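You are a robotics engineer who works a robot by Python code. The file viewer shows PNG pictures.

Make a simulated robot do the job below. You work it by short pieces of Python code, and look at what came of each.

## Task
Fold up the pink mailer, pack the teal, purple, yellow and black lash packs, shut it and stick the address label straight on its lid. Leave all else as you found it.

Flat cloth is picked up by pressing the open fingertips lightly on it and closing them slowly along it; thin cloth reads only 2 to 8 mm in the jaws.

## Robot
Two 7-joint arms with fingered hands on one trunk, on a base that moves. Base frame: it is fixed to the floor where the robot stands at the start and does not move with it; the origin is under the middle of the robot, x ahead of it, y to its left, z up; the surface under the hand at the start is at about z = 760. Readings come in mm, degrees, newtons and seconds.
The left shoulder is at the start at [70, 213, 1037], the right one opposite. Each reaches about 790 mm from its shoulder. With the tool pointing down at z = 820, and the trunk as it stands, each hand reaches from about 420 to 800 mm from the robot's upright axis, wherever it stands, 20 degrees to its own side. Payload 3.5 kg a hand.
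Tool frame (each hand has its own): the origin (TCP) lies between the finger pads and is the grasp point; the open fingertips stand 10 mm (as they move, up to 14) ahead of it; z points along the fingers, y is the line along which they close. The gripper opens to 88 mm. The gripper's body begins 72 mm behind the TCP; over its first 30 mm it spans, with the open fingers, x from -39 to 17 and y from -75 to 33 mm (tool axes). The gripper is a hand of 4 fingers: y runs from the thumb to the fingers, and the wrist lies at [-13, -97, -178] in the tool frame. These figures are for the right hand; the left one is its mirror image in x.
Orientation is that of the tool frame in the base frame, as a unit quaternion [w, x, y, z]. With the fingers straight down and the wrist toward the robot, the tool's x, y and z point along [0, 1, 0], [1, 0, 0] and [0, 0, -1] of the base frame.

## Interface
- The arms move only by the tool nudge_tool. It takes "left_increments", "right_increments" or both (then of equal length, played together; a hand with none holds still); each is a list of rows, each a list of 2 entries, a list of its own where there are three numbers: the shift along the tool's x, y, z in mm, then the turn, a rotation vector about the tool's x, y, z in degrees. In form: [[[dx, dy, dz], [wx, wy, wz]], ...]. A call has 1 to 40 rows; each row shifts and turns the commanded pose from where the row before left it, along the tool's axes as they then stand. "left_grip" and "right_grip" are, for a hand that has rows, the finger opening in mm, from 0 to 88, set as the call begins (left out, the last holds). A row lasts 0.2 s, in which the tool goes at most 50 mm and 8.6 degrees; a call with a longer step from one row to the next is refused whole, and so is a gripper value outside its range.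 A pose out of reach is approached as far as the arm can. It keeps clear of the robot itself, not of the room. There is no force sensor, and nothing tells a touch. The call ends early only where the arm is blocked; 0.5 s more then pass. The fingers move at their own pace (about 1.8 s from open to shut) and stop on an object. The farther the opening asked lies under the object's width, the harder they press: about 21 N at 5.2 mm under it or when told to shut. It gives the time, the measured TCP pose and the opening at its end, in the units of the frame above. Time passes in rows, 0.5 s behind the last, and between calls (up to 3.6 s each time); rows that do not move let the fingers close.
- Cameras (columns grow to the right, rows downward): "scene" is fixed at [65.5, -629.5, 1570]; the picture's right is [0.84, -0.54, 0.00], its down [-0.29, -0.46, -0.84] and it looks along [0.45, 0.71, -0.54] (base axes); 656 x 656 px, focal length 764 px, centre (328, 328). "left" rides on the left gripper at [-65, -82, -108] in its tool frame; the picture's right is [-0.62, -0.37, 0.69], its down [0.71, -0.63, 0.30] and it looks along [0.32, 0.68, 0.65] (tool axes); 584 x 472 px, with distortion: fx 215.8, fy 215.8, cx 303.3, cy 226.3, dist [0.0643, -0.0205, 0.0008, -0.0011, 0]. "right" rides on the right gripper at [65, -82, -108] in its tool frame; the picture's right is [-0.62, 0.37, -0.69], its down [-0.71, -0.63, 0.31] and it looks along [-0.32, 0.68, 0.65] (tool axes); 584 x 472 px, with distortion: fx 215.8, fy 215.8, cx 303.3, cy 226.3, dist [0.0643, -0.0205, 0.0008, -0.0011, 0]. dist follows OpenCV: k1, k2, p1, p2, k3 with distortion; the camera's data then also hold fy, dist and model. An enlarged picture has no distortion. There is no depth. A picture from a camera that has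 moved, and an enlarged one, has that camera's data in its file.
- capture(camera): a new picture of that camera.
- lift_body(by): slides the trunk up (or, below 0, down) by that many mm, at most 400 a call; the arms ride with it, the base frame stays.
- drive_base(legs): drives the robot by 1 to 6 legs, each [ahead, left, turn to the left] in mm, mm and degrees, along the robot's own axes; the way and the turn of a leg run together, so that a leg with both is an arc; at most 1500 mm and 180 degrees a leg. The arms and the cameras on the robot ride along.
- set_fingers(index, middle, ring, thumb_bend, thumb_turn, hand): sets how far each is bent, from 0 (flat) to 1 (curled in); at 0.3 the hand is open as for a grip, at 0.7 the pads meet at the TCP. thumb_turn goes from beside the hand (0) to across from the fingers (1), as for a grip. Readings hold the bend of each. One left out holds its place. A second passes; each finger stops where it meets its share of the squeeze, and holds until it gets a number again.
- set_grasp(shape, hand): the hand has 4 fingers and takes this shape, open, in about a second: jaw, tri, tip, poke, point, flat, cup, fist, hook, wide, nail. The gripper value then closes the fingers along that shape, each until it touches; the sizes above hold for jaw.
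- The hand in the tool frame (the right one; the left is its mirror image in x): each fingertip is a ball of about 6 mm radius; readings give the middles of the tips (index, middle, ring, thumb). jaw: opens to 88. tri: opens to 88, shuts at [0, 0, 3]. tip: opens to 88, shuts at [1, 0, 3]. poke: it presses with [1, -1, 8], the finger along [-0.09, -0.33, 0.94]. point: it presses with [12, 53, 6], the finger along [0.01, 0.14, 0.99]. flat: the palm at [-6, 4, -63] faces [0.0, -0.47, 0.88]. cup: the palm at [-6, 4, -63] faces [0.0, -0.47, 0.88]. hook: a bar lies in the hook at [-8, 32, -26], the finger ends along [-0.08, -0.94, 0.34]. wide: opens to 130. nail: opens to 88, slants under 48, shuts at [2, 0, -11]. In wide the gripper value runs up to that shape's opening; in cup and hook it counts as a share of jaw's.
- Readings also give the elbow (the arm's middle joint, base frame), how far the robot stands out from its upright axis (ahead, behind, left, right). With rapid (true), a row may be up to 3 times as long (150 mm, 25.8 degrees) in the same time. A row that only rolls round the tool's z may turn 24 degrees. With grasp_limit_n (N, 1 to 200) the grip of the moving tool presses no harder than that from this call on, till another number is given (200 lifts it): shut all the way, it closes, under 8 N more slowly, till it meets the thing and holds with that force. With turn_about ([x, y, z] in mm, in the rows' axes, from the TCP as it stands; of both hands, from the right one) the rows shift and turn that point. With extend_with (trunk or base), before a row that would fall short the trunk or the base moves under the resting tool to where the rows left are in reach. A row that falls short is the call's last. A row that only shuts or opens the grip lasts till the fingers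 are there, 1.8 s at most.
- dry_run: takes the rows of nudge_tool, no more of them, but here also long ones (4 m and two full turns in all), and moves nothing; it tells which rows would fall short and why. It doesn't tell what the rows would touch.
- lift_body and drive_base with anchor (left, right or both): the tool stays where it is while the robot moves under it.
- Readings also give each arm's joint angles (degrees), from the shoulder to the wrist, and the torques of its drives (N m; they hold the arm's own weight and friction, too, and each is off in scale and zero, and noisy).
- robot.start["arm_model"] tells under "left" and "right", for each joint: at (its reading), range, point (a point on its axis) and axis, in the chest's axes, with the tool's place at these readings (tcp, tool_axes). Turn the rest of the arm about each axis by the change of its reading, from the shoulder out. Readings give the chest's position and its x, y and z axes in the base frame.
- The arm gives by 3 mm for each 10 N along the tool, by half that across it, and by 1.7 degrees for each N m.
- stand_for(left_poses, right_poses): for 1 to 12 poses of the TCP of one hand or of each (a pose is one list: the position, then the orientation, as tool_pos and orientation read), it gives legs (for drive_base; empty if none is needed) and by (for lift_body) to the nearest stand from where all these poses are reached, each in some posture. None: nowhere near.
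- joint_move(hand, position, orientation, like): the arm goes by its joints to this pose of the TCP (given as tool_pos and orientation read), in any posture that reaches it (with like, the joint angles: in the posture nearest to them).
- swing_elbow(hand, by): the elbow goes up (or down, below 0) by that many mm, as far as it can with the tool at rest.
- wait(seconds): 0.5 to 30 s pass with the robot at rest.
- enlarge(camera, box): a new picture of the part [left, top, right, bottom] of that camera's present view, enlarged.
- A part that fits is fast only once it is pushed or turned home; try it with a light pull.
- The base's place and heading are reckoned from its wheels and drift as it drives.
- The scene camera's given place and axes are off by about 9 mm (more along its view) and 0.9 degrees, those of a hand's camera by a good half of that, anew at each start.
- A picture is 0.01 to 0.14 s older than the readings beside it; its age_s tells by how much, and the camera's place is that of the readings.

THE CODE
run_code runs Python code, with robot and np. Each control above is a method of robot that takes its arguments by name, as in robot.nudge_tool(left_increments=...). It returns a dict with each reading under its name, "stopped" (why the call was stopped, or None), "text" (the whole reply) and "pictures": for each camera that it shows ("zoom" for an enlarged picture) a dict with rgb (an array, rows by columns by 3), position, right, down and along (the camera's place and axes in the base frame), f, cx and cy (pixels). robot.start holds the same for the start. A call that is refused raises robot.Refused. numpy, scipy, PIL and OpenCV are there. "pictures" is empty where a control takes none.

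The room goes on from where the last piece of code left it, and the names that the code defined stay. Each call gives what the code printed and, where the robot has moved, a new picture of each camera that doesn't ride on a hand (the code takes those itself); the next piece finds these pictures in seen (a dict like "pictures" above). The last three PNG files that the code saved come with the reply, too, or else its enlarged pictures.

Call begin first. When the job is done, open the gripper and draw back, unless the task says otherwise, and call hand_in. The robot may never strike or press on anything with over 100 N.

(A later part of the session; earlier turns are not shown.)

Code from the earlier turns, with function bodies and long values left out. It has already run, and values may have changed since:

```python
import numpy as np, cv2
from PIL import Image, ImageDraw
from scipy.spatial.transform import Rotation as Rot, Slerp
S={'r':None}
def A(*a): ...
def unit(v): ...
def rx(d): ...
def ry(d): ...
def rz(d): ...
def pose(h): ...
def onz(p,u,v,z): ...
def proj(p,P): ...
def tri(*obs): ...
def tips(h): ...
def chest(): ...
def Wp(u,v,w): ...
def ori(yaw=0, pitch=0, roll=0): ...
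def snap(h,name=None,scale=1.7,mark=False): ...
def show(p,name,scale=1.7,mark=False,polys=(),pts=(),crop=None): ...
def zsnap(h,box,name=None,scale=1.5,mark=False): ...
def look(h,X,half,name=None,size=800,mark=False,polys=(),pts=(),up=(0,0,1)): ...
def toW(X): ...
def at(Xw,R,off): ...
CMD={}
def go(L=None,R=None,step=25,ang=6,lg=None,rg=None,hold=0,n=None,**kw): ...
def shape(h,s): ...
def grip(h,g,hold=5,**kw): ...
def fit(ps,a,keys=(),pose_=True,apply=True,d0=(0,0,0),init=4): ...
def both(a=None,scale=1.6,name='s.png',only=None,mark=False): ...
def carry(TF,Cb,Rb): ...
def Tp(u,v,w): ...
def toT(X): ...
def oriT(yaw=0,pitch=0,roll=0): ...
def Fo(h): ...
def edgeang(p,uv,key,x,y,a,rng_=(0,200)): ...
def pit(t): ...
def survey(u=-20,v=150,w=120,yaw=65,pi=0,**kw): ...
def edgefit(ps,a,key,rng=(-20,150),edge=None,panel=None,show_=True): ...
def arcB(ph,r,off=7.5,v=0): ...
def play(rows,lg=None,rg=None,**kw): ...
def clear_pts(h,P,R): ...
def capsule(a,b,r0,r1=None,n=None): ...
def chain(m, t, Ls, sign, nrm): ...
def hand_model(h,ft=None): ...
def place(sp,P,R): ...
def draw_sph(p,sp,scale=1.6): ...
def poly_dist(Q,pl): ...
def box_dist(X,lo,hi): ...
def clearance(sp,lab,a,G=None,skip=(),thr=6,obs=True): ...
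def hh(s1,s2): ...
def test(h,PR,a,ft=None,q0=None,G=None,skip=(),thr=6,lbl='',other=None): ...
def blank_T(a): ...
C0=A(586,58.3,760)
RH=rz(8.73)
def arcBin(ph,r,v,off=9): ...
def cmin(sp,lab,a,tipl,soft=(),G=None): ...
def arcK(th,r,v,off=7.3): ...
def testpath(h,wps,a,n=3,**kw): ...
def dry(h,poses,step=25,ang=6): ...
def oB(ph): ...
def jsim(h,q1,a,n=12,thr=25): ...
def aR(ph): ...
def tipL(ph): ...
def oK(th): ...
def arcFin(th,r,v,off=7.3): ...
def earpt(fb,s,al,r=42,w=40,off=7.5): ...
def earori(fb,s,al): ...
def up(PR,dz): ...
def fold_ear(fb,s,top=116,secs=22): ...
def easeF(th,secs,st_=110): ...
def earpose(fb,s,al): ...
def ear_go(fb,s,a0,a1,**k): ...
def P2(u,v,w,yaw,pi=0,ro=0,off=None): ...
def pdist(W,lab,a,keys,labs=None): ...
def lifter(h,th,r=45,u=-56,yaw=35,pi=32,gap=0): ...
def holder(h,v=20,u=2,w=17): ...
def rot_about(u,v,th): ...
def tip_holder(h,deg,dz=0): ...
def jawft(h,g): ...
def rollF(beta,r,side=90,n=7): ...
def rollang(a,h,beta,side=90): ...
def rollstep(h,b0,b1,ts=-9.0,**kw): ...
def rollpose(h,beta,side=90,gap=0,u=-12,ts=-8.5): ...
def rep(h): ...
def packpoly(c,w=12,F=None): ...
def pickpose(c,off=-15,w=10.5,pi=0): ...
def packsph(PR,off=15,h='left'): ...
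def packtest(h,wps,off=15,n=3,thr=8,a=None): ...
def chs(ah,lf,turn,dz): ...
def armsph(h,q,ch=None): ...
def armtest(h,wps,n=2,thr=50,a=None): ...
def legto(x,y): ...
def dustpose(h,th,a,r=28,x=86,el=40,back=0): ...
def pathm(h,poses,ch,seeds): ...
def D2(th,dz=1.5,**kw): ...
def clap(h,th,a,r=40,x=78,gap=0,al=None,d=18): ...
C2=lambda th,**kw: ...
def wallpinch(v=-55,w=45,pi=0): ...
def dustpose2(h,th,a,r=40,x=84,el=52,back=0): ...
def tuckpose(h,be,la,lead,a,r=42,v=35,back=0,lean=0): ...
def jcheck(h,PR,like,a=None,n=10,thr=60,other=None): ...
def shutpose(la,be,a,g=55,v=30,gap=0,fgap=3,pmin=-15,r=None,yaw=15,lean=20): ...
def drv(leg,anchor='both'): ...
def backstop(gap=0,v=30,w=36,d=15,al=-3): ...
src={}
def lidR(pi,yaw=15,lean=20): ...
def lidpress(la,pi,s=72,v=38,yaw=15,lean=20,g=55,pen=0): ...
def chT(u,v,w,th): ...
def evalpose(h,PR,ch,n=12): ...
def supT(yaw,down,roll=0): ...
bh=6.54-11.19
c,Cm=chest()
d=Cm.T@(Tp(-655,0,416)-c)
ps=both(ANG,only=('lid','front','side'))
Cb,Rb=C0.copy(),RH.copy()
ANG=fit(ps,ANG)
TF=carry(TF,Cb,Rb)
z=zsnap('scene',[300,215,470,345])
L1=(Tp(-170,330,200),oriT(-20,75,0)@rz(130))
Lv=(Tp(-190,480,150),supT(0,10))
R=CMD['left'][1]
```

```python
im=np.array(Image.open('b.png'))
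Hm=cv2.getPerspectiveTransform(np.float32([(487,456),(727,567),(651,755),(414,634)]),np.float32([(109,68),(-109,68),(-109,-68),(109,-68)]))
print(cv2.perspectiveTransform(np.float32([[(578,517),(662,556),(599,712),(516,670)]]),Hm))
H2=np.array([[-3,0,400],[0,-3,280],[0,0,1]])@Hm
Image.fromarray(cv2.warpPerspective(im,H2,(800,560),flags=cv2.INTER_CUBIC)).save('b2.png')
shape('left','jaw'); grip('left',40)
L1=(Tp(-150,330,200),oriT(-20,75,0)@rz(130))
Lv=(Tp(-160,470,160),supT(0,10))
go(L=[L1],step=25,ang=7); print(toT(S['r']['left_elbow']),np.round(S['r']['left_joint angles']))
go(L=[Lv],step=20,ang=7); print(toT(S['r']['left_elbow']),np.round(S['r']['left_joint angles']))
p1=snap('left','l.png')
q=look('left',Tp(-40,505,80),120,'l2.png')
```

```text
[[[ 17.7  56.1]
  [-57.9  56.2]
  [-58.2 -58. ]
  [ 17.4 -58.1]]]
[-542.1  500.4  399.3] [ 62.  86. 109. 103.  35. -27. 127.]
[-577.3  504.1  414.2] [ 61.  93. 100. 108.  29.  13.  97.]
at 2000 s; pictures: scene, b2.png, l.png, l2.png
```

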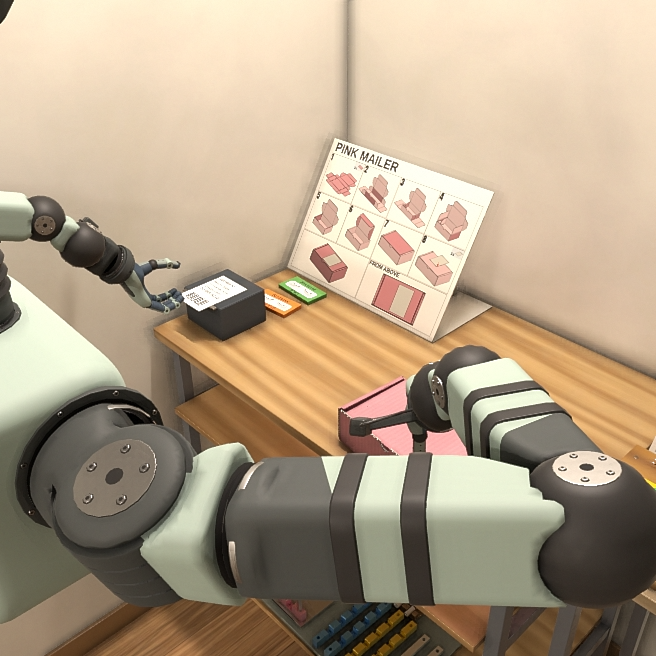

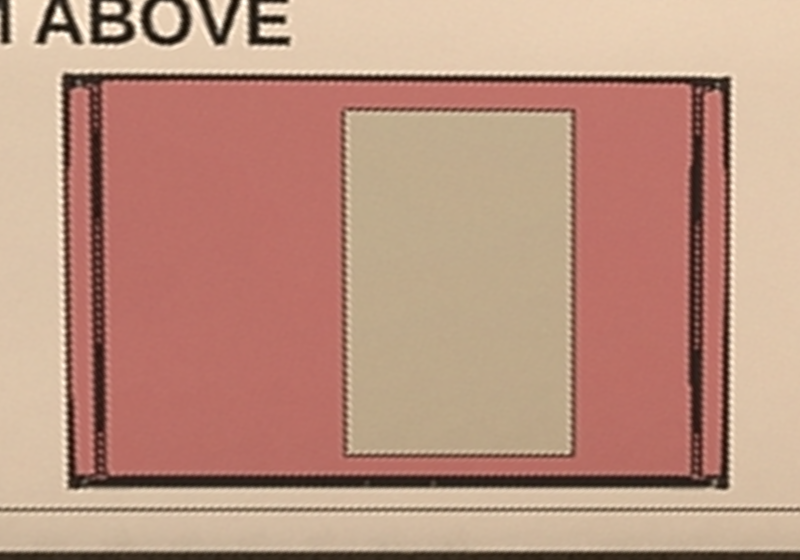

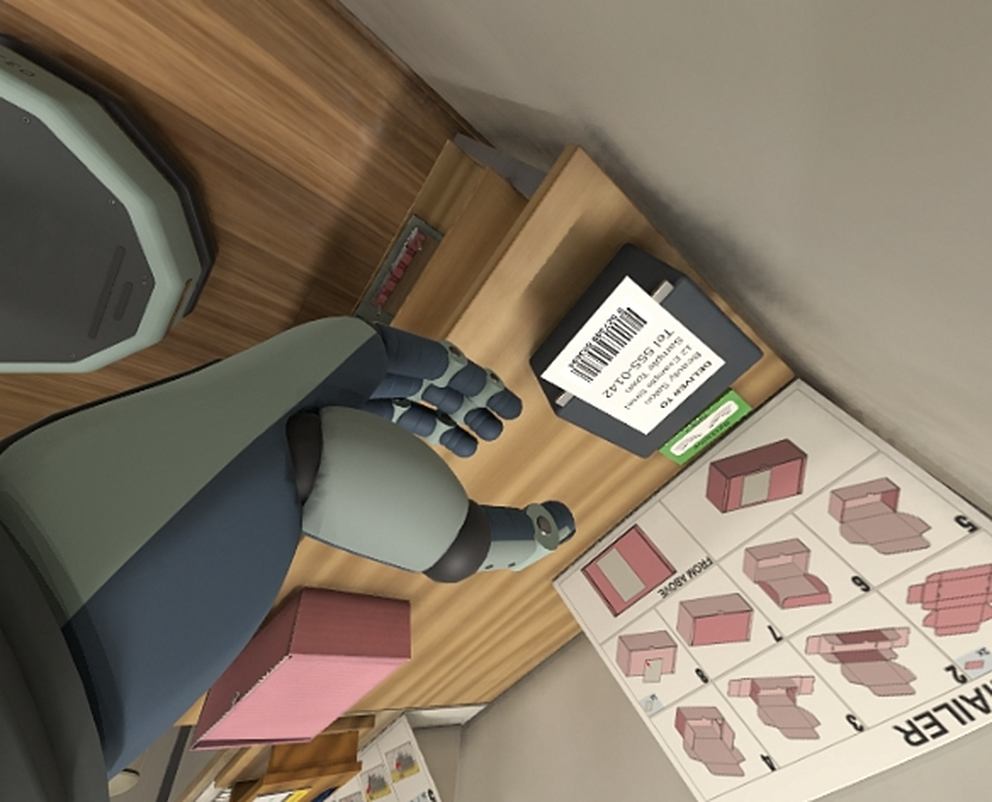

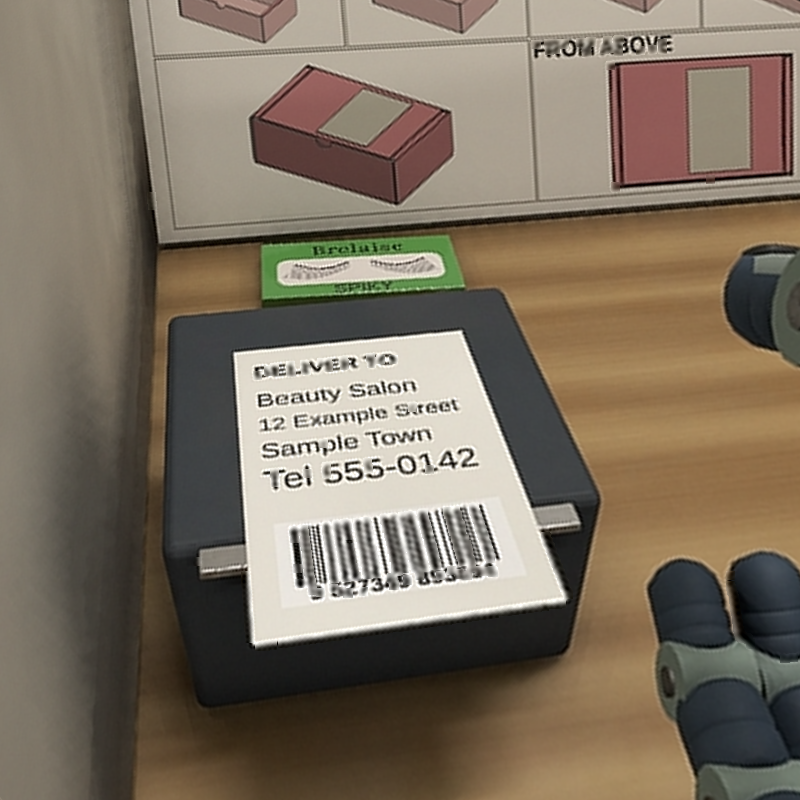

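```python
qa=q
def labquad(q,thr=150):
    im=np.asarray(q['rgb']).astype(np.uint8); g=im.min(-1)
    m=(g>thr).astype(np.uint8); m=cv2.morphologyEx(m,cv2.MORPH_CLOSE,np.ones((15,15)))
    n,l,s,c=cv2.connectedComponentsWithStats(m); H,W=g.shape
    k=l[H//2,W//2] or min(range(1,n),key=lambda i:np.linalg.norm(c[i]-[W/2,H/2])+1e4*(s[i,4]<5000))
    cs,_=cv2.findContours((l==k).astype(np.uint8),cv2.RETR_EXTERNAL,cv2.CHAIN_APPROX_NONE); cn=max(cs,key=len)
    h=cv2.convexHull(cn)
    for e in np.arange(2,40,1.):
        ap=cv2.approxPolyDP(h,e,True)
        if len(ap)<=4: break
    ap=ap[:,0].astype(float); pts=cn[:,0].astype(float); L=[]
    for i in range(len(ap)):
        a,b=ap[i],ap[(i+1)%len(ap)]; d=unit(b-a); t=(pts-a)@d; r=(pts-a)@A(-d[1],d[0]); ok=(abs(r)<4)&(t>0.1*np.linalg.norm(b-a))&(t<0.9*np.linalg.norm(b-a))
        if ok.sum()<5: L.append((a,d)); continue
        v=cv2.fitLine(pts[ok].astype(np.float32),cv2.DIST_HUBER,0,.01,.01).ravel(); L.append((v[2:].astype(float),v[:2].astype(float)))
    out=[]
    for i in range(len(L)):
        (a,d),(b,e)=L[i-1],L[i]; t=np.linalg.solve(np.c_[d,-e],b-a)[0]; out.append(a+t*d)
    out=np.array(out); cc=out.mean(0); o=np.argsort(np.arctan2(*(out-cc).T[::-1])); return out[o]
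print(labquad(qa))
go(L=(Tp(-165,440,90),supT(0,0)),step=15); print(toT(S['r']['left_elbow']))
qb=look('left',Tp(-50,505,80),110,'l2.png'); print(labquad(qb))
qs_=look('scene',Tp(-50,505,80),110,'sc.png'); print(labquad(qs_,190))
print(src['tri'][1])
```

```text
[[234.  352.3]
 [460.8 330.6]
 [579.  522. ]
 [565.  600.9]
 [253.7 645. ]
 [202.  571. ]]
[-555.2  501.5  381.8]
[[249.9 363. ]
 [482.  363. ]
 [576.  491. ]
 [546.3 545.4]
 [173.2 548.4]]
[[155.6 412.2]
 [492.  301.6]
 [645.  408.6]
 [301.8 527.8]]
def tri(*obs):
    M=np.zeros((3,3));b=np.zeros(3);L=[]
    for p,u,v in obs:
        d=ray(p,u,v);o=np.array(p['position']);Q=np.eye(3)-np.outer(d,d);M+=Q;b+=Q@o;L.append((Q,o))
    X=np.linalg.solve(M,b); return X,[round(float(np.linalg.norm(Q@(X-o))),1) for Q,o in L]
at 2002 s; pictures: scene, l2.png, sc.png
```

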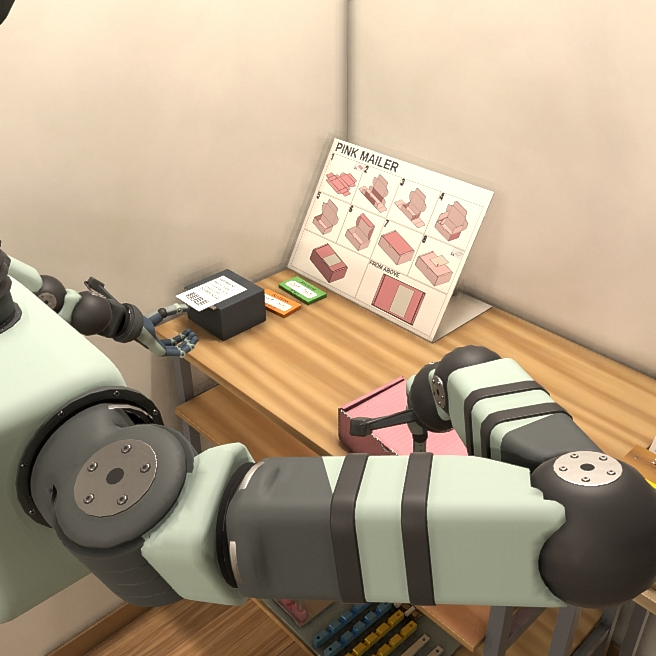

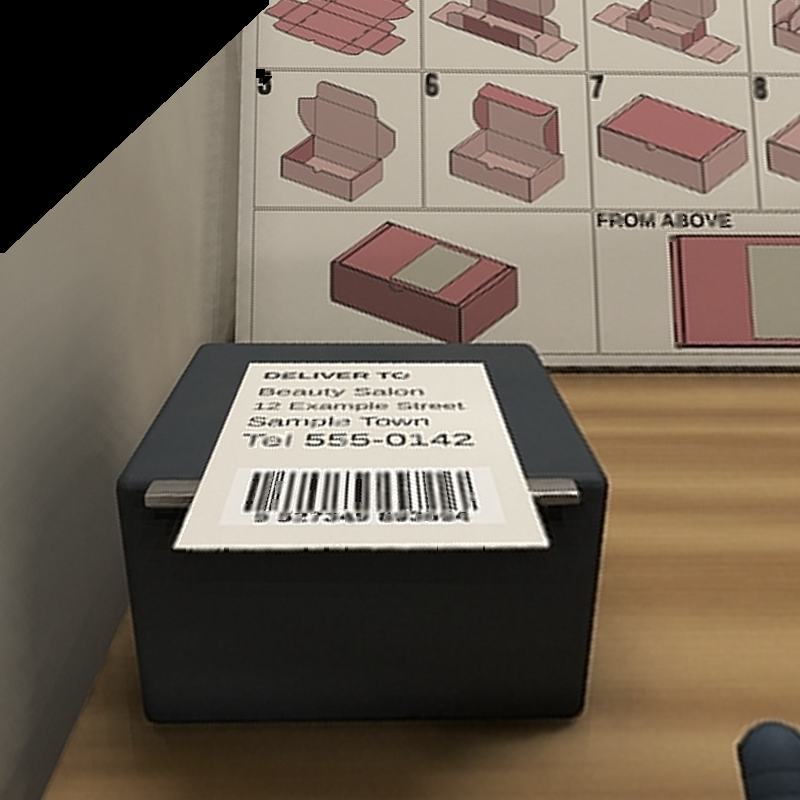

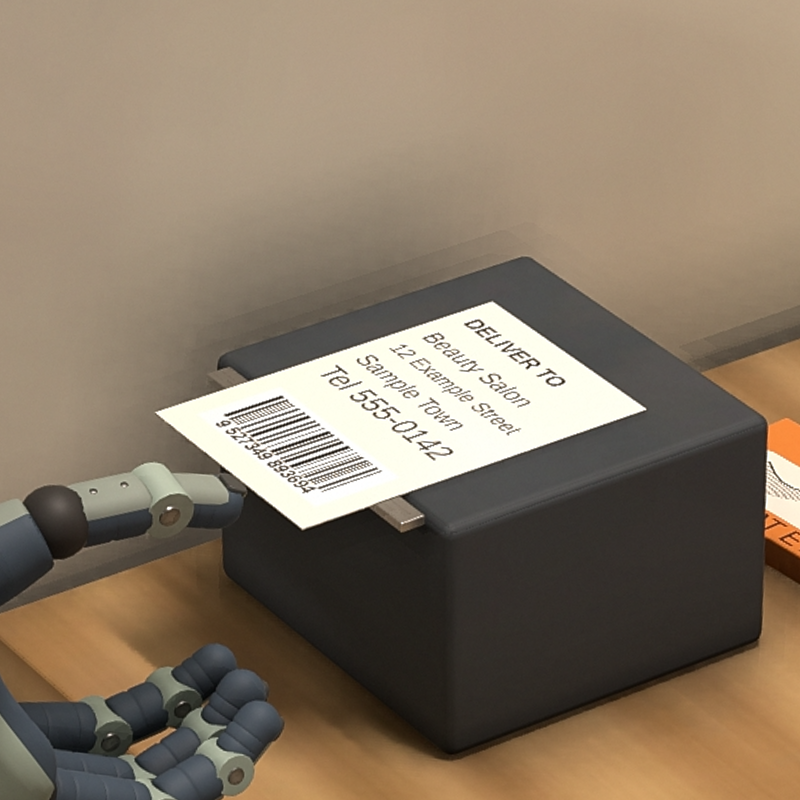

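```python
ca=[(234,352.3),(461.5,330.6),(566,600.9),(253,645)]; cb=[(249.9,363),(482.5,363),(548,546),(173.2,548.4)]
LC=[]
for a_,b_ in zip(ca,cb):
    X,r=tri((qa,*a_),(qb,*b_)); LC.append(toT(X)); print(toT(X),r)
LC=np.array(LC); print([round(np.linalg.norm(LC[i]-LC[(i+1)%4]),1) for i in range(4)])
for a_,b_ in [((200,574),(146,502)),((581,525),(580,500)),((200,704),(146,721)),((570,650),(583,718))]:
    X,r=tri((qa,*a_),(qb,*b_)); print(toT(X),r)
for w in (78,80):
    print(w,[toT(onz(qa,*a_,760+w)).round(1).tolist() for a_ in ca]); print(w,[toT(onz(qb,*a_,760+w)).round(1).tolist() for a_ in cb])
print(S['r']['left_fingertips'])
sp,lab=hand_model('left',jawft('left',0)); print(np.round(sp[[i for i,l in enumerate(lab)]]).tolist()[:80],lab[:80])
```

```text
[ -0.5 554.6  73.9] [0.1, 0.1]
[  1.6 477.3  73.2] [0.0, 0.0]
[-113.7  474.    71.8] [0.2, 0.2]
[-115.9  551.4   72.6] [0.1, 0.1]
[np.float64(77.3), np.float64(115.3), np.float64(77.4), np.float64(115.5)]
[-89.7 564.7  69.4] [0.1, 0.1]
[-87.  461.7  68.6] [0.0, 0.0]
[-80.1 575.1  -4. ] [0.3, 0.3]
[-76.5 452.8  -5.9] [0.3, 0.3]
78 [[-6.0, 554.1, 78.0], [-5.0, 478.9, 78.0], [-118.3, 476.3, 78.0], [-119.8, 550.9, 78.0]]
78 [[-12.9, 552.4, 78.0], [-12.7, 478.8, 78.0], [-124.0, 475.9, 78.0], [-125.1, 548.7, 78.0]]
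80 [[-8.8, 553.9, 80.0], [-7.8, 479.5, 80.0], [-119.8, 477.0, 80.0], [-121.3, 550.7, 80.0]]
80 [[-18.8, 551.3, 80.0], [-18.6, 479.4, 80.0], [-127.4, 476.6, 80.0], [-128.4, 547.7, 80.0]]
[[-5.1, 26.1, 3.5], [9.0, 25.8, 3.1], [23.3, 27.4, -0.2], [-0.2, -25.4, 2.5]]
[[-6.0, 24.0, -62.0, 8.0], [-6.0, 24.0, -56.0, 8.0], [-6.0, 24.0, -51.0, 8.0], [-6.0, 24.0, -45.0, 8.0], [-6.0, 24.0, -39.0, 8.0], [-6.0, 23.0, -34.0, 8.0], [-6.0, 23.0, -28.0, 8.0], [-6.0, 23.0, -28.0, 8.0], [-5.0, 22.0, -23.0, 7.0], [-5.0, 20.0, -18.0, 7.0], [-5.0, 18.0, -13.0, 7.0], [-5.0, 16.0, -8.0, 7.0], [-5.0, 16.0, -8.0, 7.0], [-5.0, 13.0, -5.0, 7.0], [-5.0, 9.0, -1.0, 6.0], [-5.0, 6.0, 3.0, 6.0], [10.0, 26.0, -63.0, 8.0], [10.0, 27.0, -57.0, 8.0], [10.0, 27.0, -50.0, 8.0], [10.0, 28.0, -44.0, 8.0], [10.0, 29.0, -38.0, 8.0], [10.0, 30.0, -32.0, 8.0], [9.0, 30.0, -25.0, 8.0], [9.0, 30.0, -25.0, 8.0], [9.0, 27.0, -20.0, 7.0], [9.0, 25.0, -15.0, 7.0], [9.0, 22.0, -9.0, 7.0], [9.0, 19.0, -4.0, 7.0], [9.0, 19.0, -4.0, 7.0], [9.0, 15.0, -2.0, 7.0], [9.0, 10.0, 1.0, 6.0], [9.0, 6.0, 3.0, 6.0], [26.0, 23.0, -65.0, 8.0], [26.0, 24.0, -59.0, 8.0], [25.0, 24.0, -53.0, 8.0], [25.0, 25.0, -47.0, 8.0], [25.0, 26.0, -41.0, 8.0], [25.0, 27.0, -35.0, 8.0], [24.0, 27.0, -29.0, 8.0], [24.0, 27.0, -29.0, 8.0], [24.0, 25.0, -24.0, 7.0], [24.0, 23.0, -19.0, 7.0], [24.0, 21.0, -14.0, 7.0], [24.0, 19.0, -9.0, 7.0], [24.0, 19.0, -9.0, 7.0], [23.0, 15.0, -6.0, 7.0], [23.0, 11.0, -3.0, 6.0], [23.0, 7.0, 0.0, 6.0], [-2.0, -22.0, -82.0, 14.0], [-2.0, -24.0, -73.0, 13.0], [-2.0, -27.0, -64.0, 13.0], [-1.0, -29.0, -55.0, 12.0], [-1.0, -32.0, -46.0, 12.0], [-1.0, -34.0, -37.0, 11.0], [-1.0, -34.0, -37.0, 8.0], [-1.0, -32.0, -30.0, 8.0], [-1.0, -29.0, -23.0, 8.0], [-1.0, -26.0, -16.0, 8.0], [-0.0, -24.0, -9.0, 8.0], [-0.0, -24.0, -9.0,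 8.0], [-0.0, -19.0, -6.0, 8.0], [-0.0, -15.0, -3.0, 8.0], [-0.0, -10.0, -0.0, 7.0], [-0.0, -6.0, 2.0, 7.0], [-3.0, 16.0, -70.0, 12.0], [-2.0, 7.0, -75.0, 13.0], [-2.0, -1.0, -80.0, 13.0], [-1.0, -10.0, -85.0, 14.0], [-1.0, -19.0, -89.0, 15.0], [-0.0, -28.0, -94.0, 16.0], [0.0, -36.0, -99.0, 16.0], [1.0, -45.0, -104.0, 17.0], [11.0, 16.0, -70.0, 12.0], [11.0, 7.0, -75.0, 13.0], [11.0, -1.0, -80.0, 13.0], [11.0, -10.0, -85.0, 14.0], [11.0, -19.0, -89.0, 15.0], [11.0, -28.0, -94.0, 16.0], [11.0, -36.0, -99.0, 16.0], [11.0, -45.0, -104.0, 17.0]] ['f0' 'f0' 'f0' 'f0' 'f0' 'f0' 'f0' 'f0' 'f0' 'f0' 'f0' 'f0' 't0' 't0' 't0' 't0' 'f1' 'f1' 'f1' 'f1' 'f1' 'f1' 'f1' 'f1' 'f1' 'f1' 'f1' 'f1' 't1'
 't1' 't1' 't1' 'f2' 'f2' 'f2' 'f2' 'f2' 'f2' 'f2' 'f2' 'f2' 'f2' 'f2' 'f2' 't2' 't2' 't2' 't2' 'thenar' 'thenar' 'thenar' 'thenar' 'thenar' 'thenar'
 'f3' 'f3' 'f3' 'f3' 'f3' 't3' 't3' 't3' 't3' 't3' 'palm' 'palm' 'palm' 'palm' 'palm' 'palm' 'palm' 'palm' 'palm' 'palm' 'palm' 'palm' 'palm' 'palm'
 'palm' 'palm']
at 2002 s; pictures: none, as the robot has not moved
```

```python
GR=supT(1.6+10,0)
def lgrasp(back=0,dz=0): 
    d=A(np.cos(np.radians(1.6)),np.sin(np.radians(1.6)),0)
    X=A(-116.5,511,75)+d*(12-back)+A(0,0,dz)
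    return (Tp(*X)-GR@A(0,0,3),GR)
armtest('left',[lgrasp(40),lgrasp(0)],n=2,thr=70)
go(L=lgrasp(40),lg=30,step=15); go(L=lgrasp(22),step=6,hold=1)
print(toT(tips('left')),toT(S['r']['left_elbow']))
q=look('left',Tp(-110,511,75),70,'l2.png',mark=True,polys=[[Tp(*x) for x in list(LC)+[LC[0]]]])
qs_=look('scene',Tp(-110,511,75),80,'sc.png',mark=True,polys=[[Tp(*x) for x in list(LC)+[LC[0]]]])
```

```text
0.5 e0 m44 [50, 84, 86, 100, -8, 21, 92] {'arm/lwall': 45} {}
1.0 e0 m50 [50, 82, 86, 94, -6, 22, 96] {'arm/lwall': 48} {}
1.5 e0 m54 [52, 79, 87, 90, -3, 21, 97] {'arm/lwall': 52} {}
2.0 e0 m58 [53, 76, 88, 86, -1, 20, 97] {'arm/lwall': 57} {'t1/disp': 17, 't2/disp': 17, 't0/disp': 19}
[[-125.7  514.8   53.3]
 [-123.2  501.7   52.9]
 [-123.4  487.3   52.9]
 [-126.   510.3   96.2]] [-529.5  494.   363.6]
at 2004 s; pictures: scene, l2.png, sc.png
```

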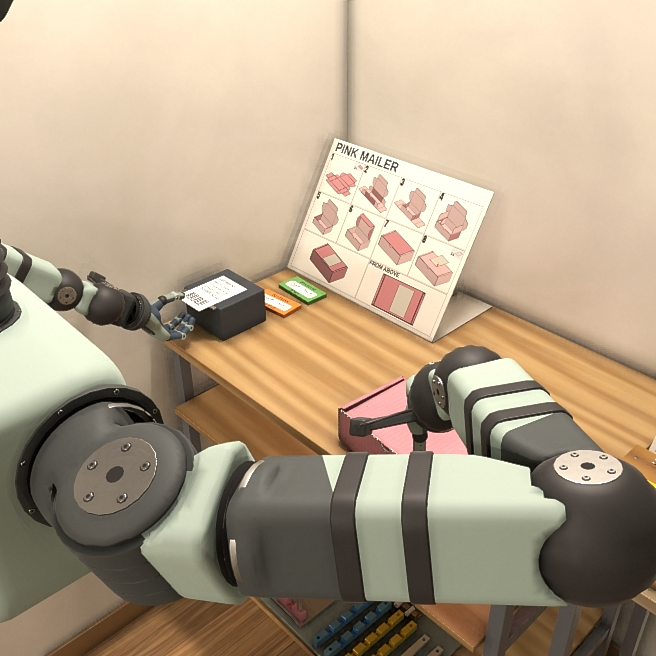

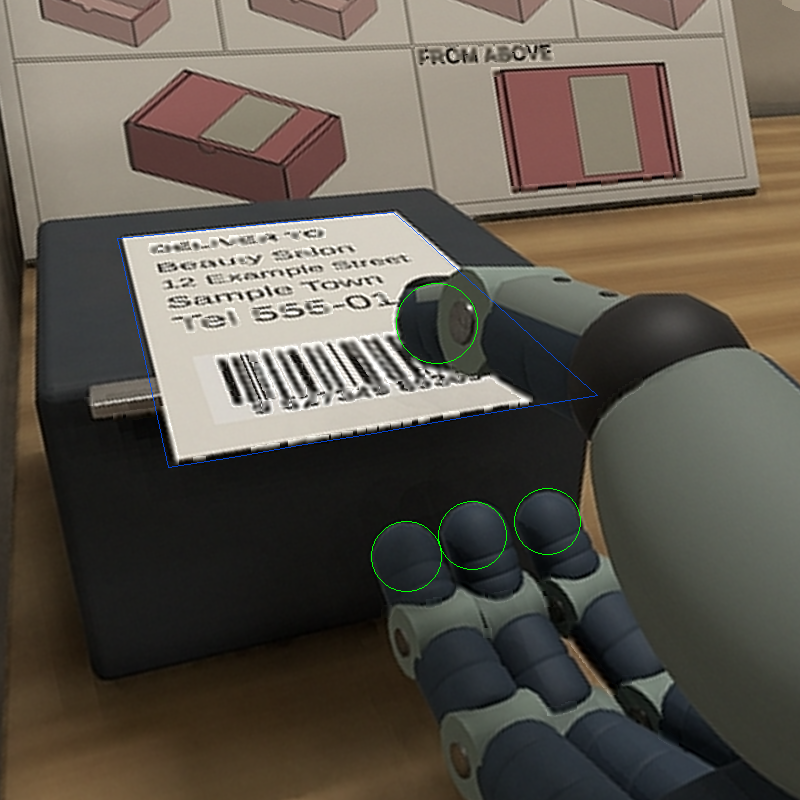

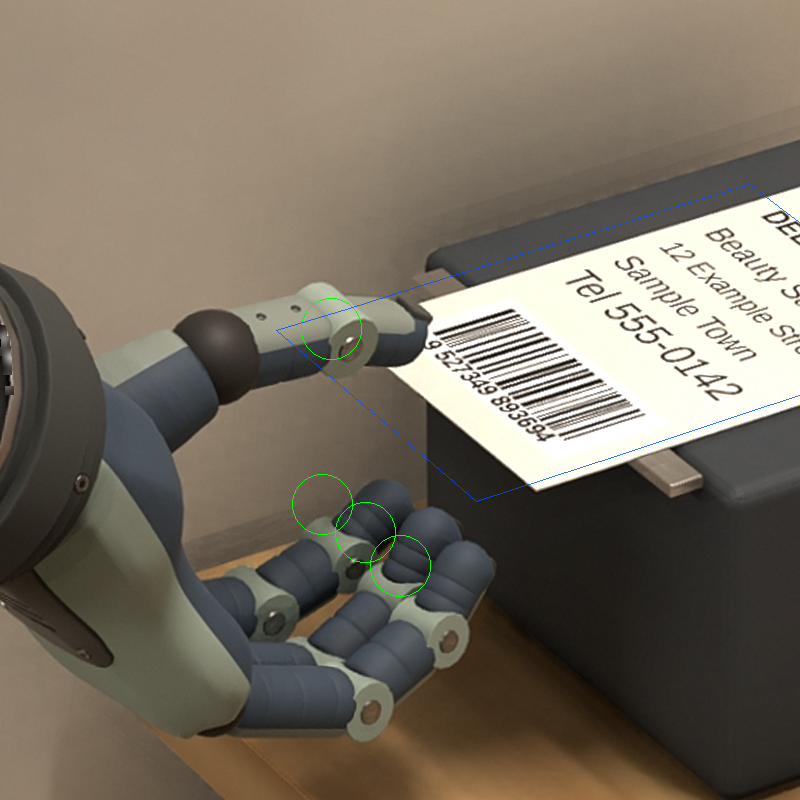

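```python
go(L=lgrasp(0,0.3),step=5,hold=1)
print(toT(tips('left')),Fo('left'))
grip('left',8,hold=4); print(toT(tips('left')),Fo('left'))
qs_=look('scene',Tp(-100,511,75),60,'sc0.png')
grip('left',0,hold=6); print(S['r']['left_grip_width'],toT(tips('left')),Fo('left'))
q=look('left',Tp(-90,511,75),90,'l2.png')
qs_=look('scene',Tp(-70,511,75),100,'sc.png')
```

```text
[[-106.2  518.3   52.6]
 [-103.7  505.2   52.2]
 [-103.9  490.7   52.1]
 [-106.5  513.7   95.5]] [ 1.7  0.3 -1.3]
[[-106.6  518.3   70.2]
 [-103.9  504.9   67.7]
 [-104.4  490.4   70.5]
 [-106.9  512.9   79.9]] [ 2.5  0.2 -3. ]
3.0 [[-106.6  514.6   71.9]
 [-104.5  504.    70.5]
 [-102.6  490.5   71.1]
 [-106.8  513.4   79.3]] [ 3.5  0.5 -4. ]
at 2009 s; pictures: scene, sc0.png, l2.png, sc.png
```

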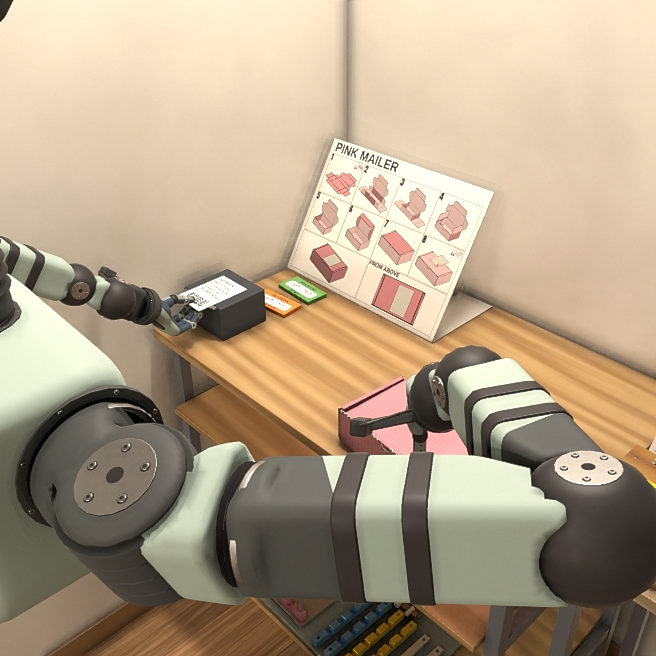

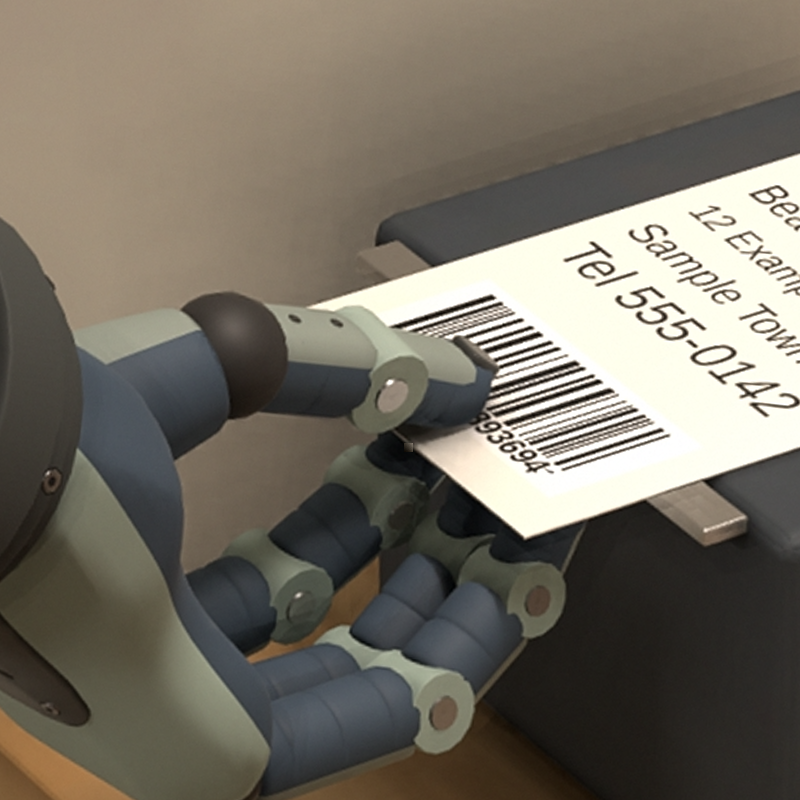

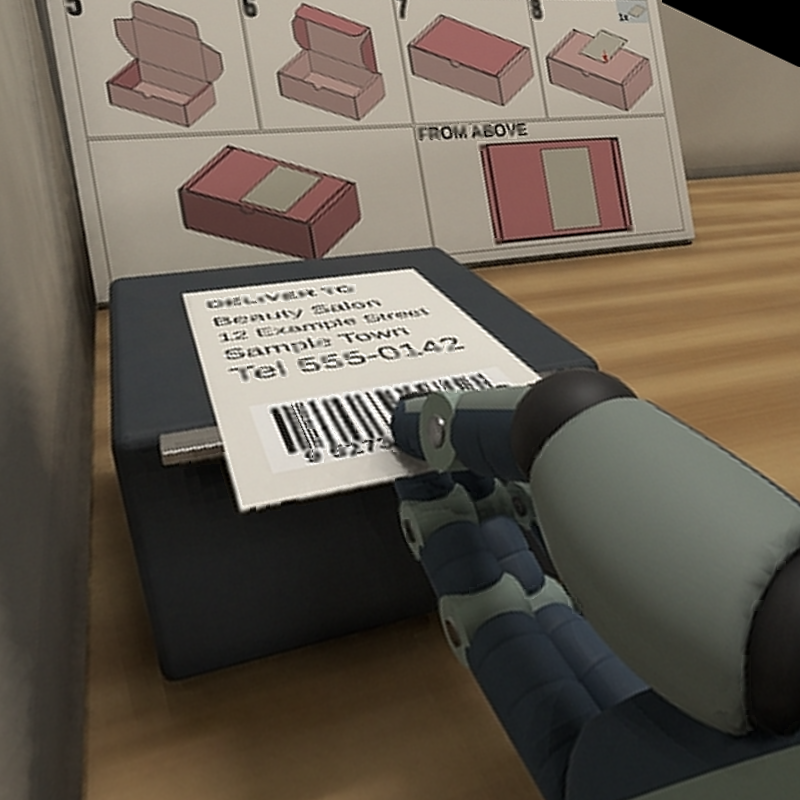

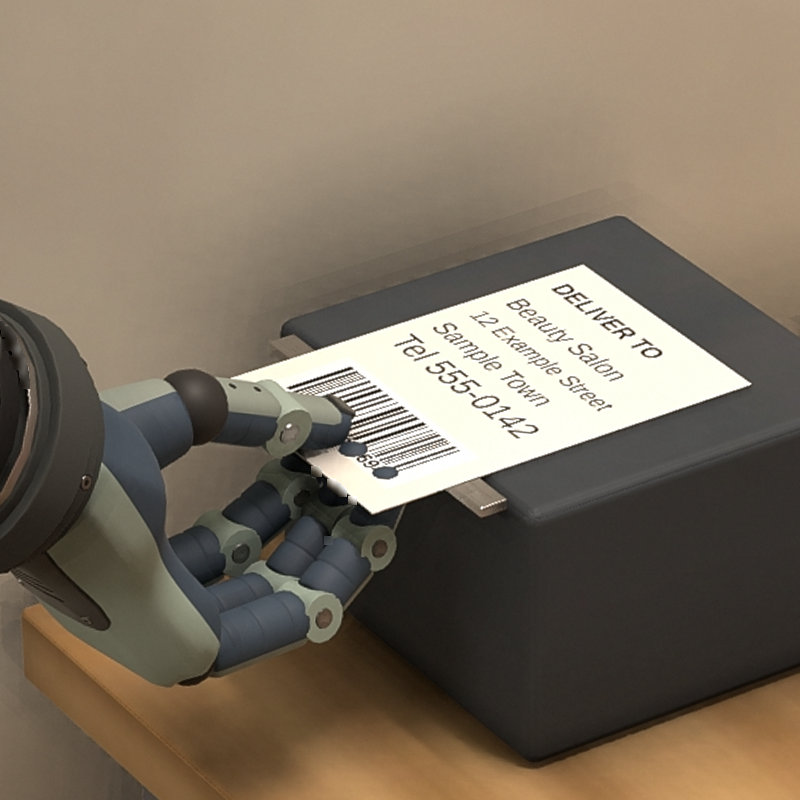

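```python
play({'left':[[[0,0,0],[0,0,0]]]*4},grasp_limit_n=10)
print(S['r']['left_grip_width'],toT(tips('left')),Fo('left'))
qs_=look('scene',Tp(-90,511,75),70,'sc0.png')
for b in (2,4,7):
    go(L=lgrasp(b,0.3+b*0.15),step=2); print(b,S['r']['left_grip_width'],toT(tips('left'))[3],Fo('left'))
q=look('left',Tp(-90,511,75),90,'l2.png')
qs_=look('scene',Tp(-70,511,75),100,'sc.png')
```

```text
3.3 [[-106.5  517.8   70.8]
 [-104.7  503.6   69.5]
 [-102.7  489.9   70.8]
 [-107.1  513.9   80. ]] [ 2.8  0.7 -2.9]
2 2.9 [-107.3  511.3   79.4] [ 1.1  0.  -0.5]
4 2.8 [-109.1  509.8   79.1] [-0.2 -0.3  0.3]
7 2.8 [-113.1  511.3   79.4] [-1.2 -0.4  1. ]
at 2012 s; pictures: scene, sc0.png, l2.png, sc.png
```

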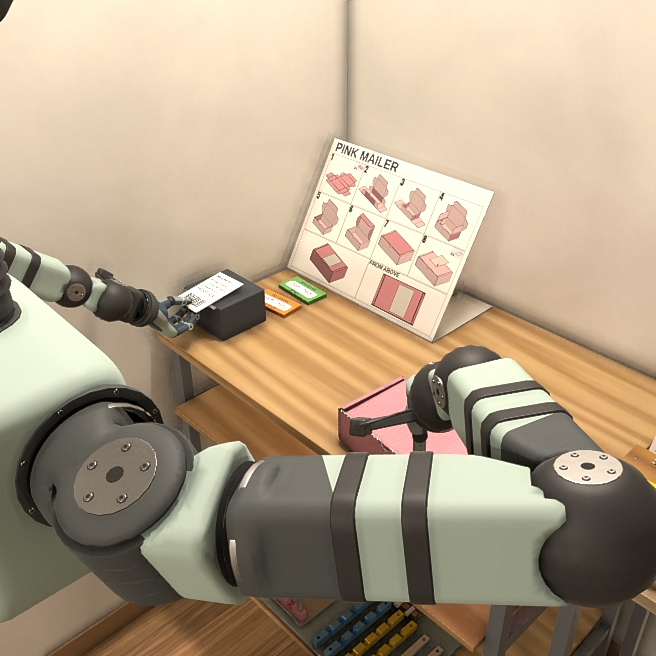

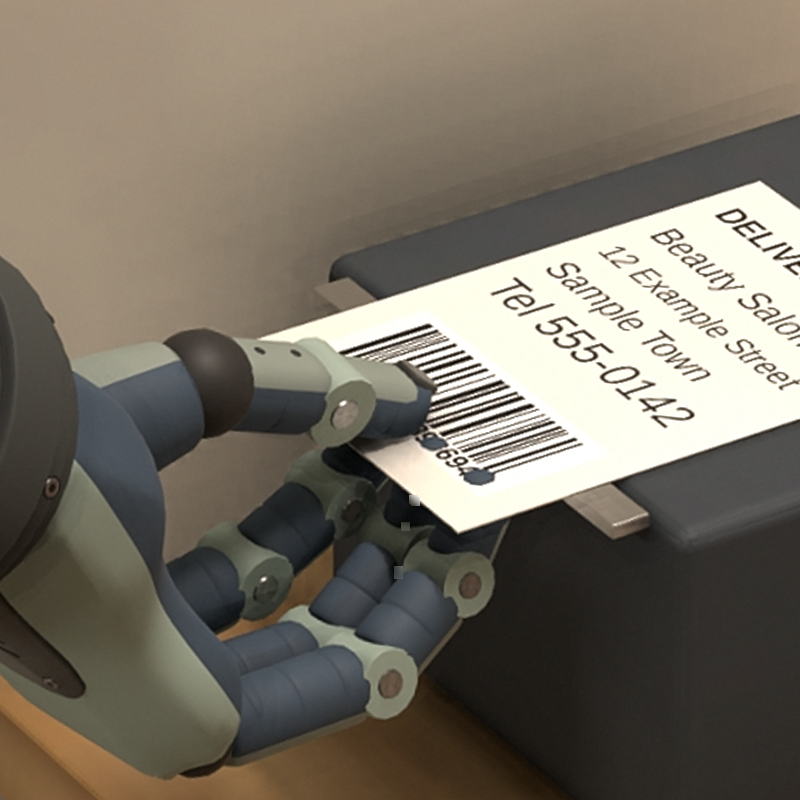

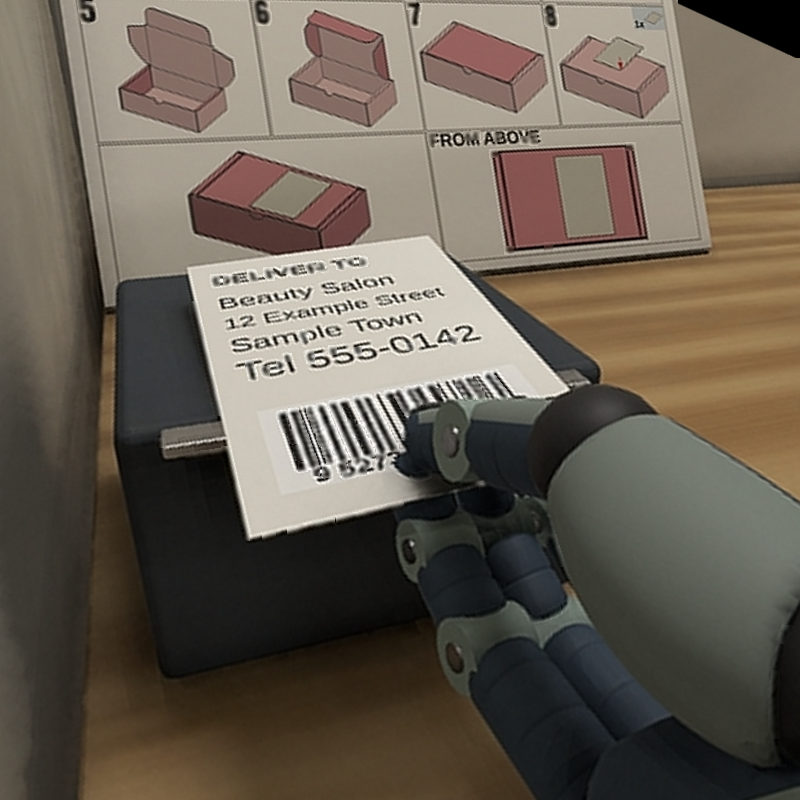

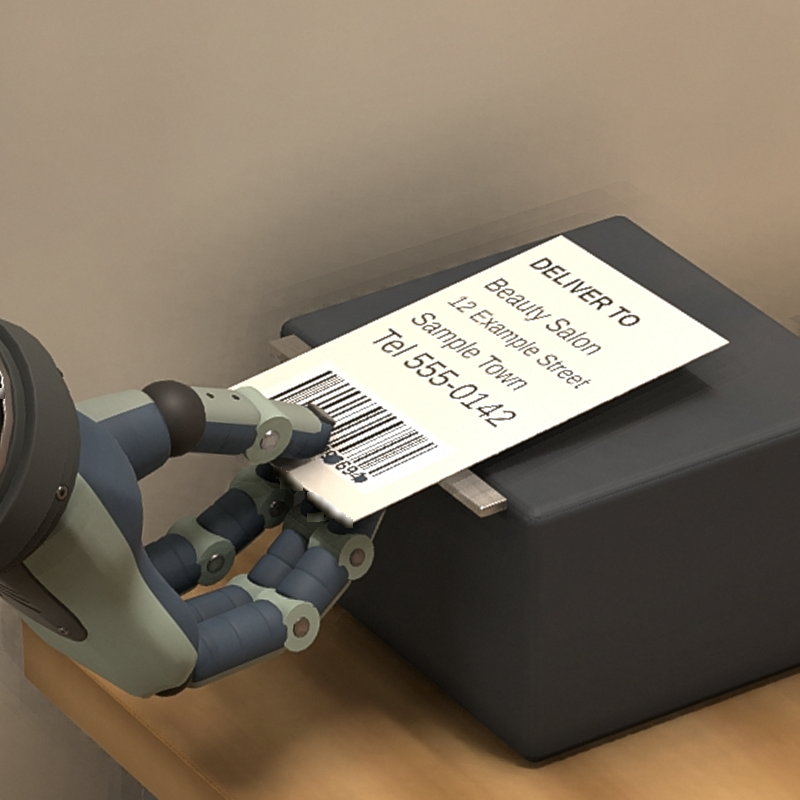

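```python
go(L=lgrasp(15,25),step=6); go(L=lgrasp(30,75),step=10)
def pnp(q,uv,Wd=76.2,Ln=114.3):
    obj=np.array([[Ln/2,Wd/2,0],[Ln/2,-Wd/2,0],[-Ln/2,-Wd/2,0],[-Ln/2,Wd/2,0]])[:len(uv)]
    from scipy.optimize import least_squares
    P,R=pose('left'); x0=np.r_[Rot.from_matrix(R@np.c_[[0,0,1],[-1,0,0],[0,-1,0]]).as_rotvec(),P+R@A(0,0,48)]
    def res(x):
        X=obj@Rot.from_rotvec(x[:3]).as_matrix().T+x[3:]
        return np.concatenate([proj(q,X[i])-uv[i] for i in range(len(uv)) if uv[i] is not None])
    s=least_squares(res,x0); Rl=Rot.from_rotvec(s.x[:3]).as_matrix(); return s.x[3:],Rl,s.fun
P,R=pose('left')
q=look('left',P+R@A(0,-5,45),85,'l2.png')
qs_=look('scene',P+R@A(0,-5,45),100,'sc.png')
print(labquad(q),labquad(qs_,190)); print(S['r']['left_fingertips'])
```

```text
[[121.9   0. ]
 [729.4   0. ]
 [788.4 388.2]
 [476.7 577.2]
 [289.3 611.6]
 [150.3 342.6]] [[578.7 282.9]
 [747.2 383.2]
 [368.1 552.3]
 [269.6 415.8]]
[[-3.2, 4.1, 1.8], [9.4, 5.0, 2.9], [24.7, 4.4, -0.5], [0.3, -4.2, 1.8]]
at 2016 s; pictures: scene, l2.png, sc.png
```

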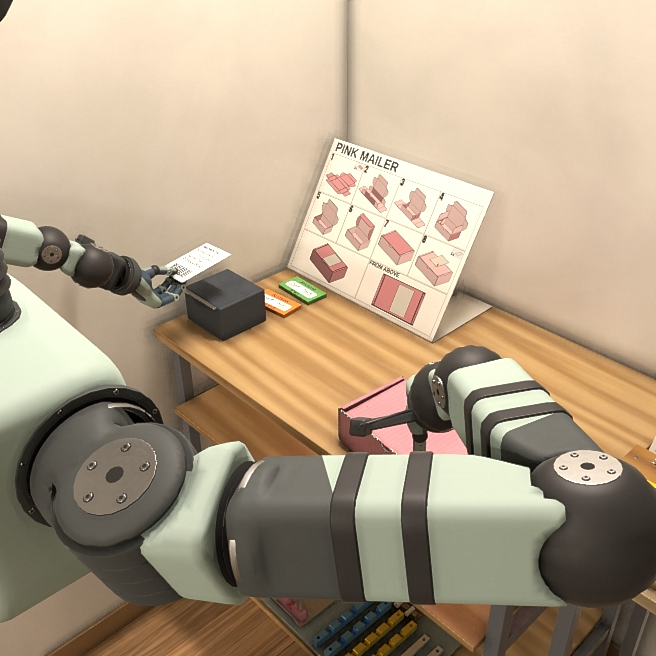

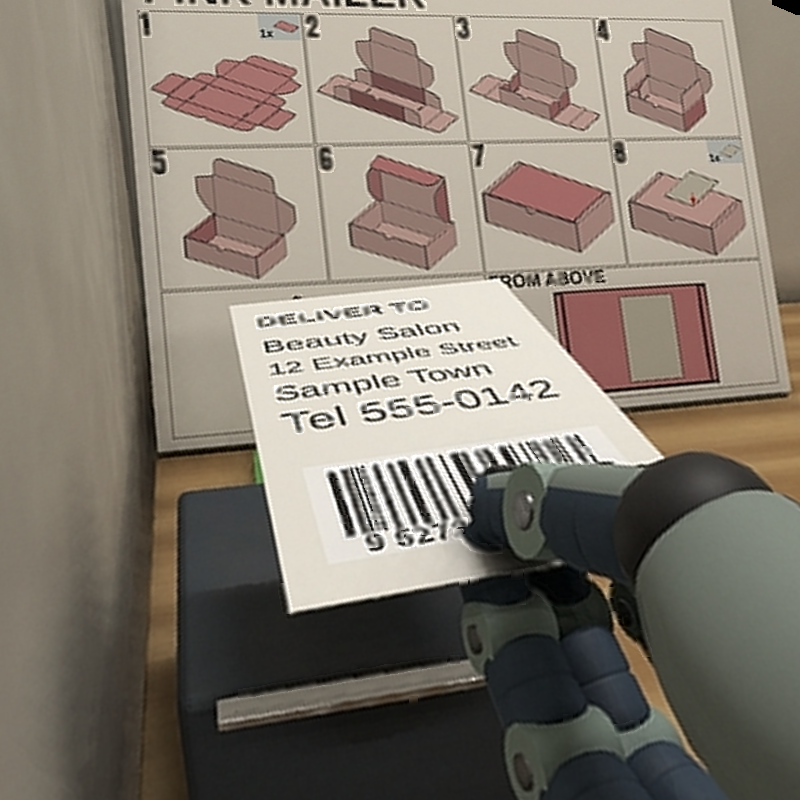

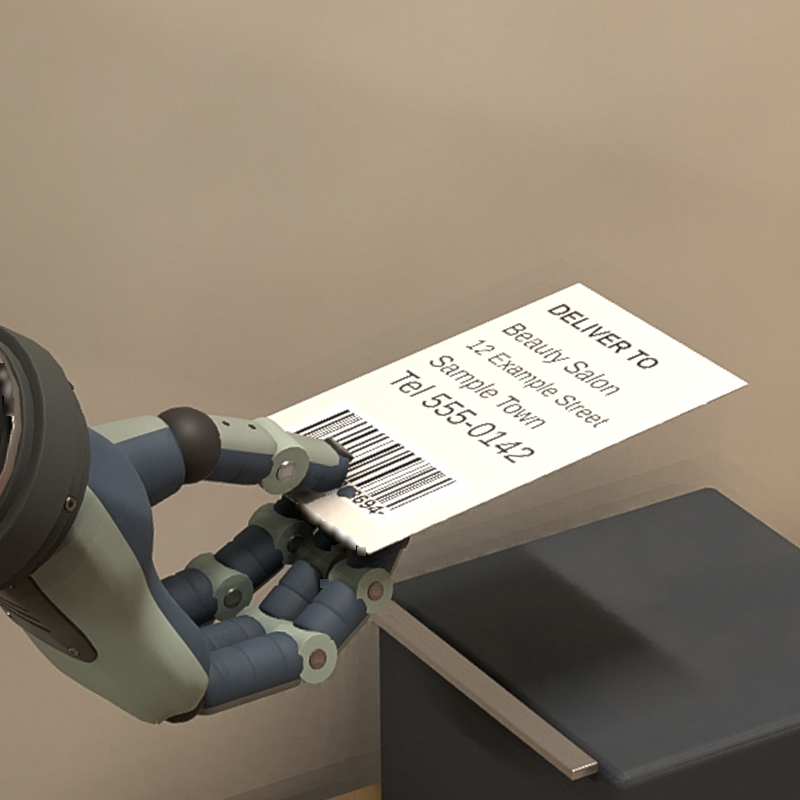

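```python
cL,RL,r=pnp(q,[A(230,305.5),A(507,277),None,A(288,612)]) if 0 else (None,None,None)
from scipy.optimize import least_squares
LW,LL=76.2,114.3
OBJ=np.array([[LL/2,LW/2,0],[LL/2,-LW/2,0],[-LL/2,-LW/2,0],[-LL/2,LW/2,0]])
def labfit(obs,lines=(),pinch=True,x0=None):
    """obs: (q,corner index,(u,v)); lines: (q,i,j,(u,v)) point on edge i-j"""
    P,R=pose('left')
    if x0 is None: x0=np.r_[Rot.from_matrix(R@np.c_[[0,0,1],[-1,0,0],[0,-1,0]]).as_rotvec(),P+R@A(0,0,48)]
    tp=tips('left'); M=(tp[3]+0.75*tp[0]+0.25*tp[1])/2
    def res(x):
        Rl=Rot.from_rotvec(x[:3]).as_matrix(); X=OBJ@Rl.T+x[3:]; o=[]
        for q,i,uv in obs: o+=list(proj(q,X[i])-A(*uv))
        for q,i,j,uv in lines:
            a,b=proj(q,X[i]),proj(q,X[j]); d=unit(b-a); o.append((A(*uv)-a)@A(-d[1],d[0]))
        if pinch: o.append(2*(M-x[3:])@Rl[:,2])
        return np.array(o)
    s=least_squares(res,x0); Rl=Rot.from_rotvec(s.x[:3]).as_matrix(); print('res',s.fun.round(1)); return s.x[3:],Rl
cL,RL=labfit([(q,0,(230,305.5)),(q,1,(507,277)),(q,3,(288,612))],[(q,1,2,(660,453)),(q,2,3,(460,581))])
P,R=pose('left'); LH=(R.T@(cL-P),R.T@RL); print(LH[0],np.round(LH[1],3)); print('in T',Rot.from_matrix(TF[1].T@RL).as_euler('ZYX',degrees=True))
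def labpose(far=(56,-20,65.5),down=19,yaw=0,roll=0):
    Rl=RH@rz(yaw)@ry(down)@rx(roll); cc=Wp(*far)-Rl@A(LL/2,0,0); R=Rl@LH[1].T; return (cc-R@LH[0],R)
def pinpose(u=52,v=-20,w=73,g=40,yaw=84,pi=0):
    ft=jawft('right',g); return at(A(u,v,w),ori(yaw,pi,0),(ft[0]+ft[3])/2)
print(toW(labpose()[0]))
for (u,v,w,th) in [(-650,-200,416,0),(-650,-300,416,0),(-600,-300,416,0),(-600,-250,460,0),(-600,-220,460,-10),(-600,-350,460,10)]:
    ch=chT(u,v,w,th); print((u,v,w,th))
    print('  place',evalpose('left',labpose(),ch))
    print('  right',evalpose('right',pinpose(),ch))
```

```text
res [ 2.  -1.3 -2.9  1.4 -1.1 -0.1  2.5  0.9  1.8]
[ 7.3 -4.7 45.9] [[ 0.2 -1.  -0. ]
 [-0.1  0.  -1. ]
 [ 1.   0.2 -0.1]]
in T [ 1.9 -7.1 -1.5]
[-41.8 -20.3 100.4]
(-650, -200, 416, 0)
  place [(9, [120, -14, 7, 103, 12, 8, -163], [-321.0, -61.0, 536.0]), (5, [120, -18, 2, 103, 7, 8, -160], [-327.0, -82.0, 534.0])]
  right []
(-650, -300, 416, 0)
  place [(24, [97, 43, 59, 102, 54, 26, 148], [-348.0, 93.0, 432.0]), (5, [117, -17, -20, 105, -14, 13, -167], [-315.0, -163.0, 521.0])]
  right []
(-600, -300, 416, 0)
  place [(18, [99, 47, 58, 114, 57, 32, 154], [-314.0, 111.0, 435.0]), (3, [120, -17, -18, 117, -14, 22, -169], [-272.0, -167.0, 533.0])]
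  right []
(-600, -250, 460, 0)
  place [(6, [114, -17, -6, 112, 1, 23, -161], [-262.0, -123.0, 549.0]), (3, [113, -20, -9, 112, -2, 23, -159], [-266.0, -137.0, 545.0])]
  right []
(-600, -220, 460, -10)
  place [(11, [114, -12, -7, 119, 5, 28, -156], [-234.0, -126.0, 552.0]), (5, [113, -18, -13, 119, -2, 28, -153], [-245.0, -156.0, 543.0])]
  right []
(-600, -350, 460, 10)
  place [(16, [108, 21, 24, 102, 24, 20, 156], [-316.0, 10.0, 522.0]), (2, [36, 34, 145, 94, 76, 58, 101], [-432.0, 50.0, 269.0])]
  right []
at 2016 s; pictures: none, as the robot has not moved
```

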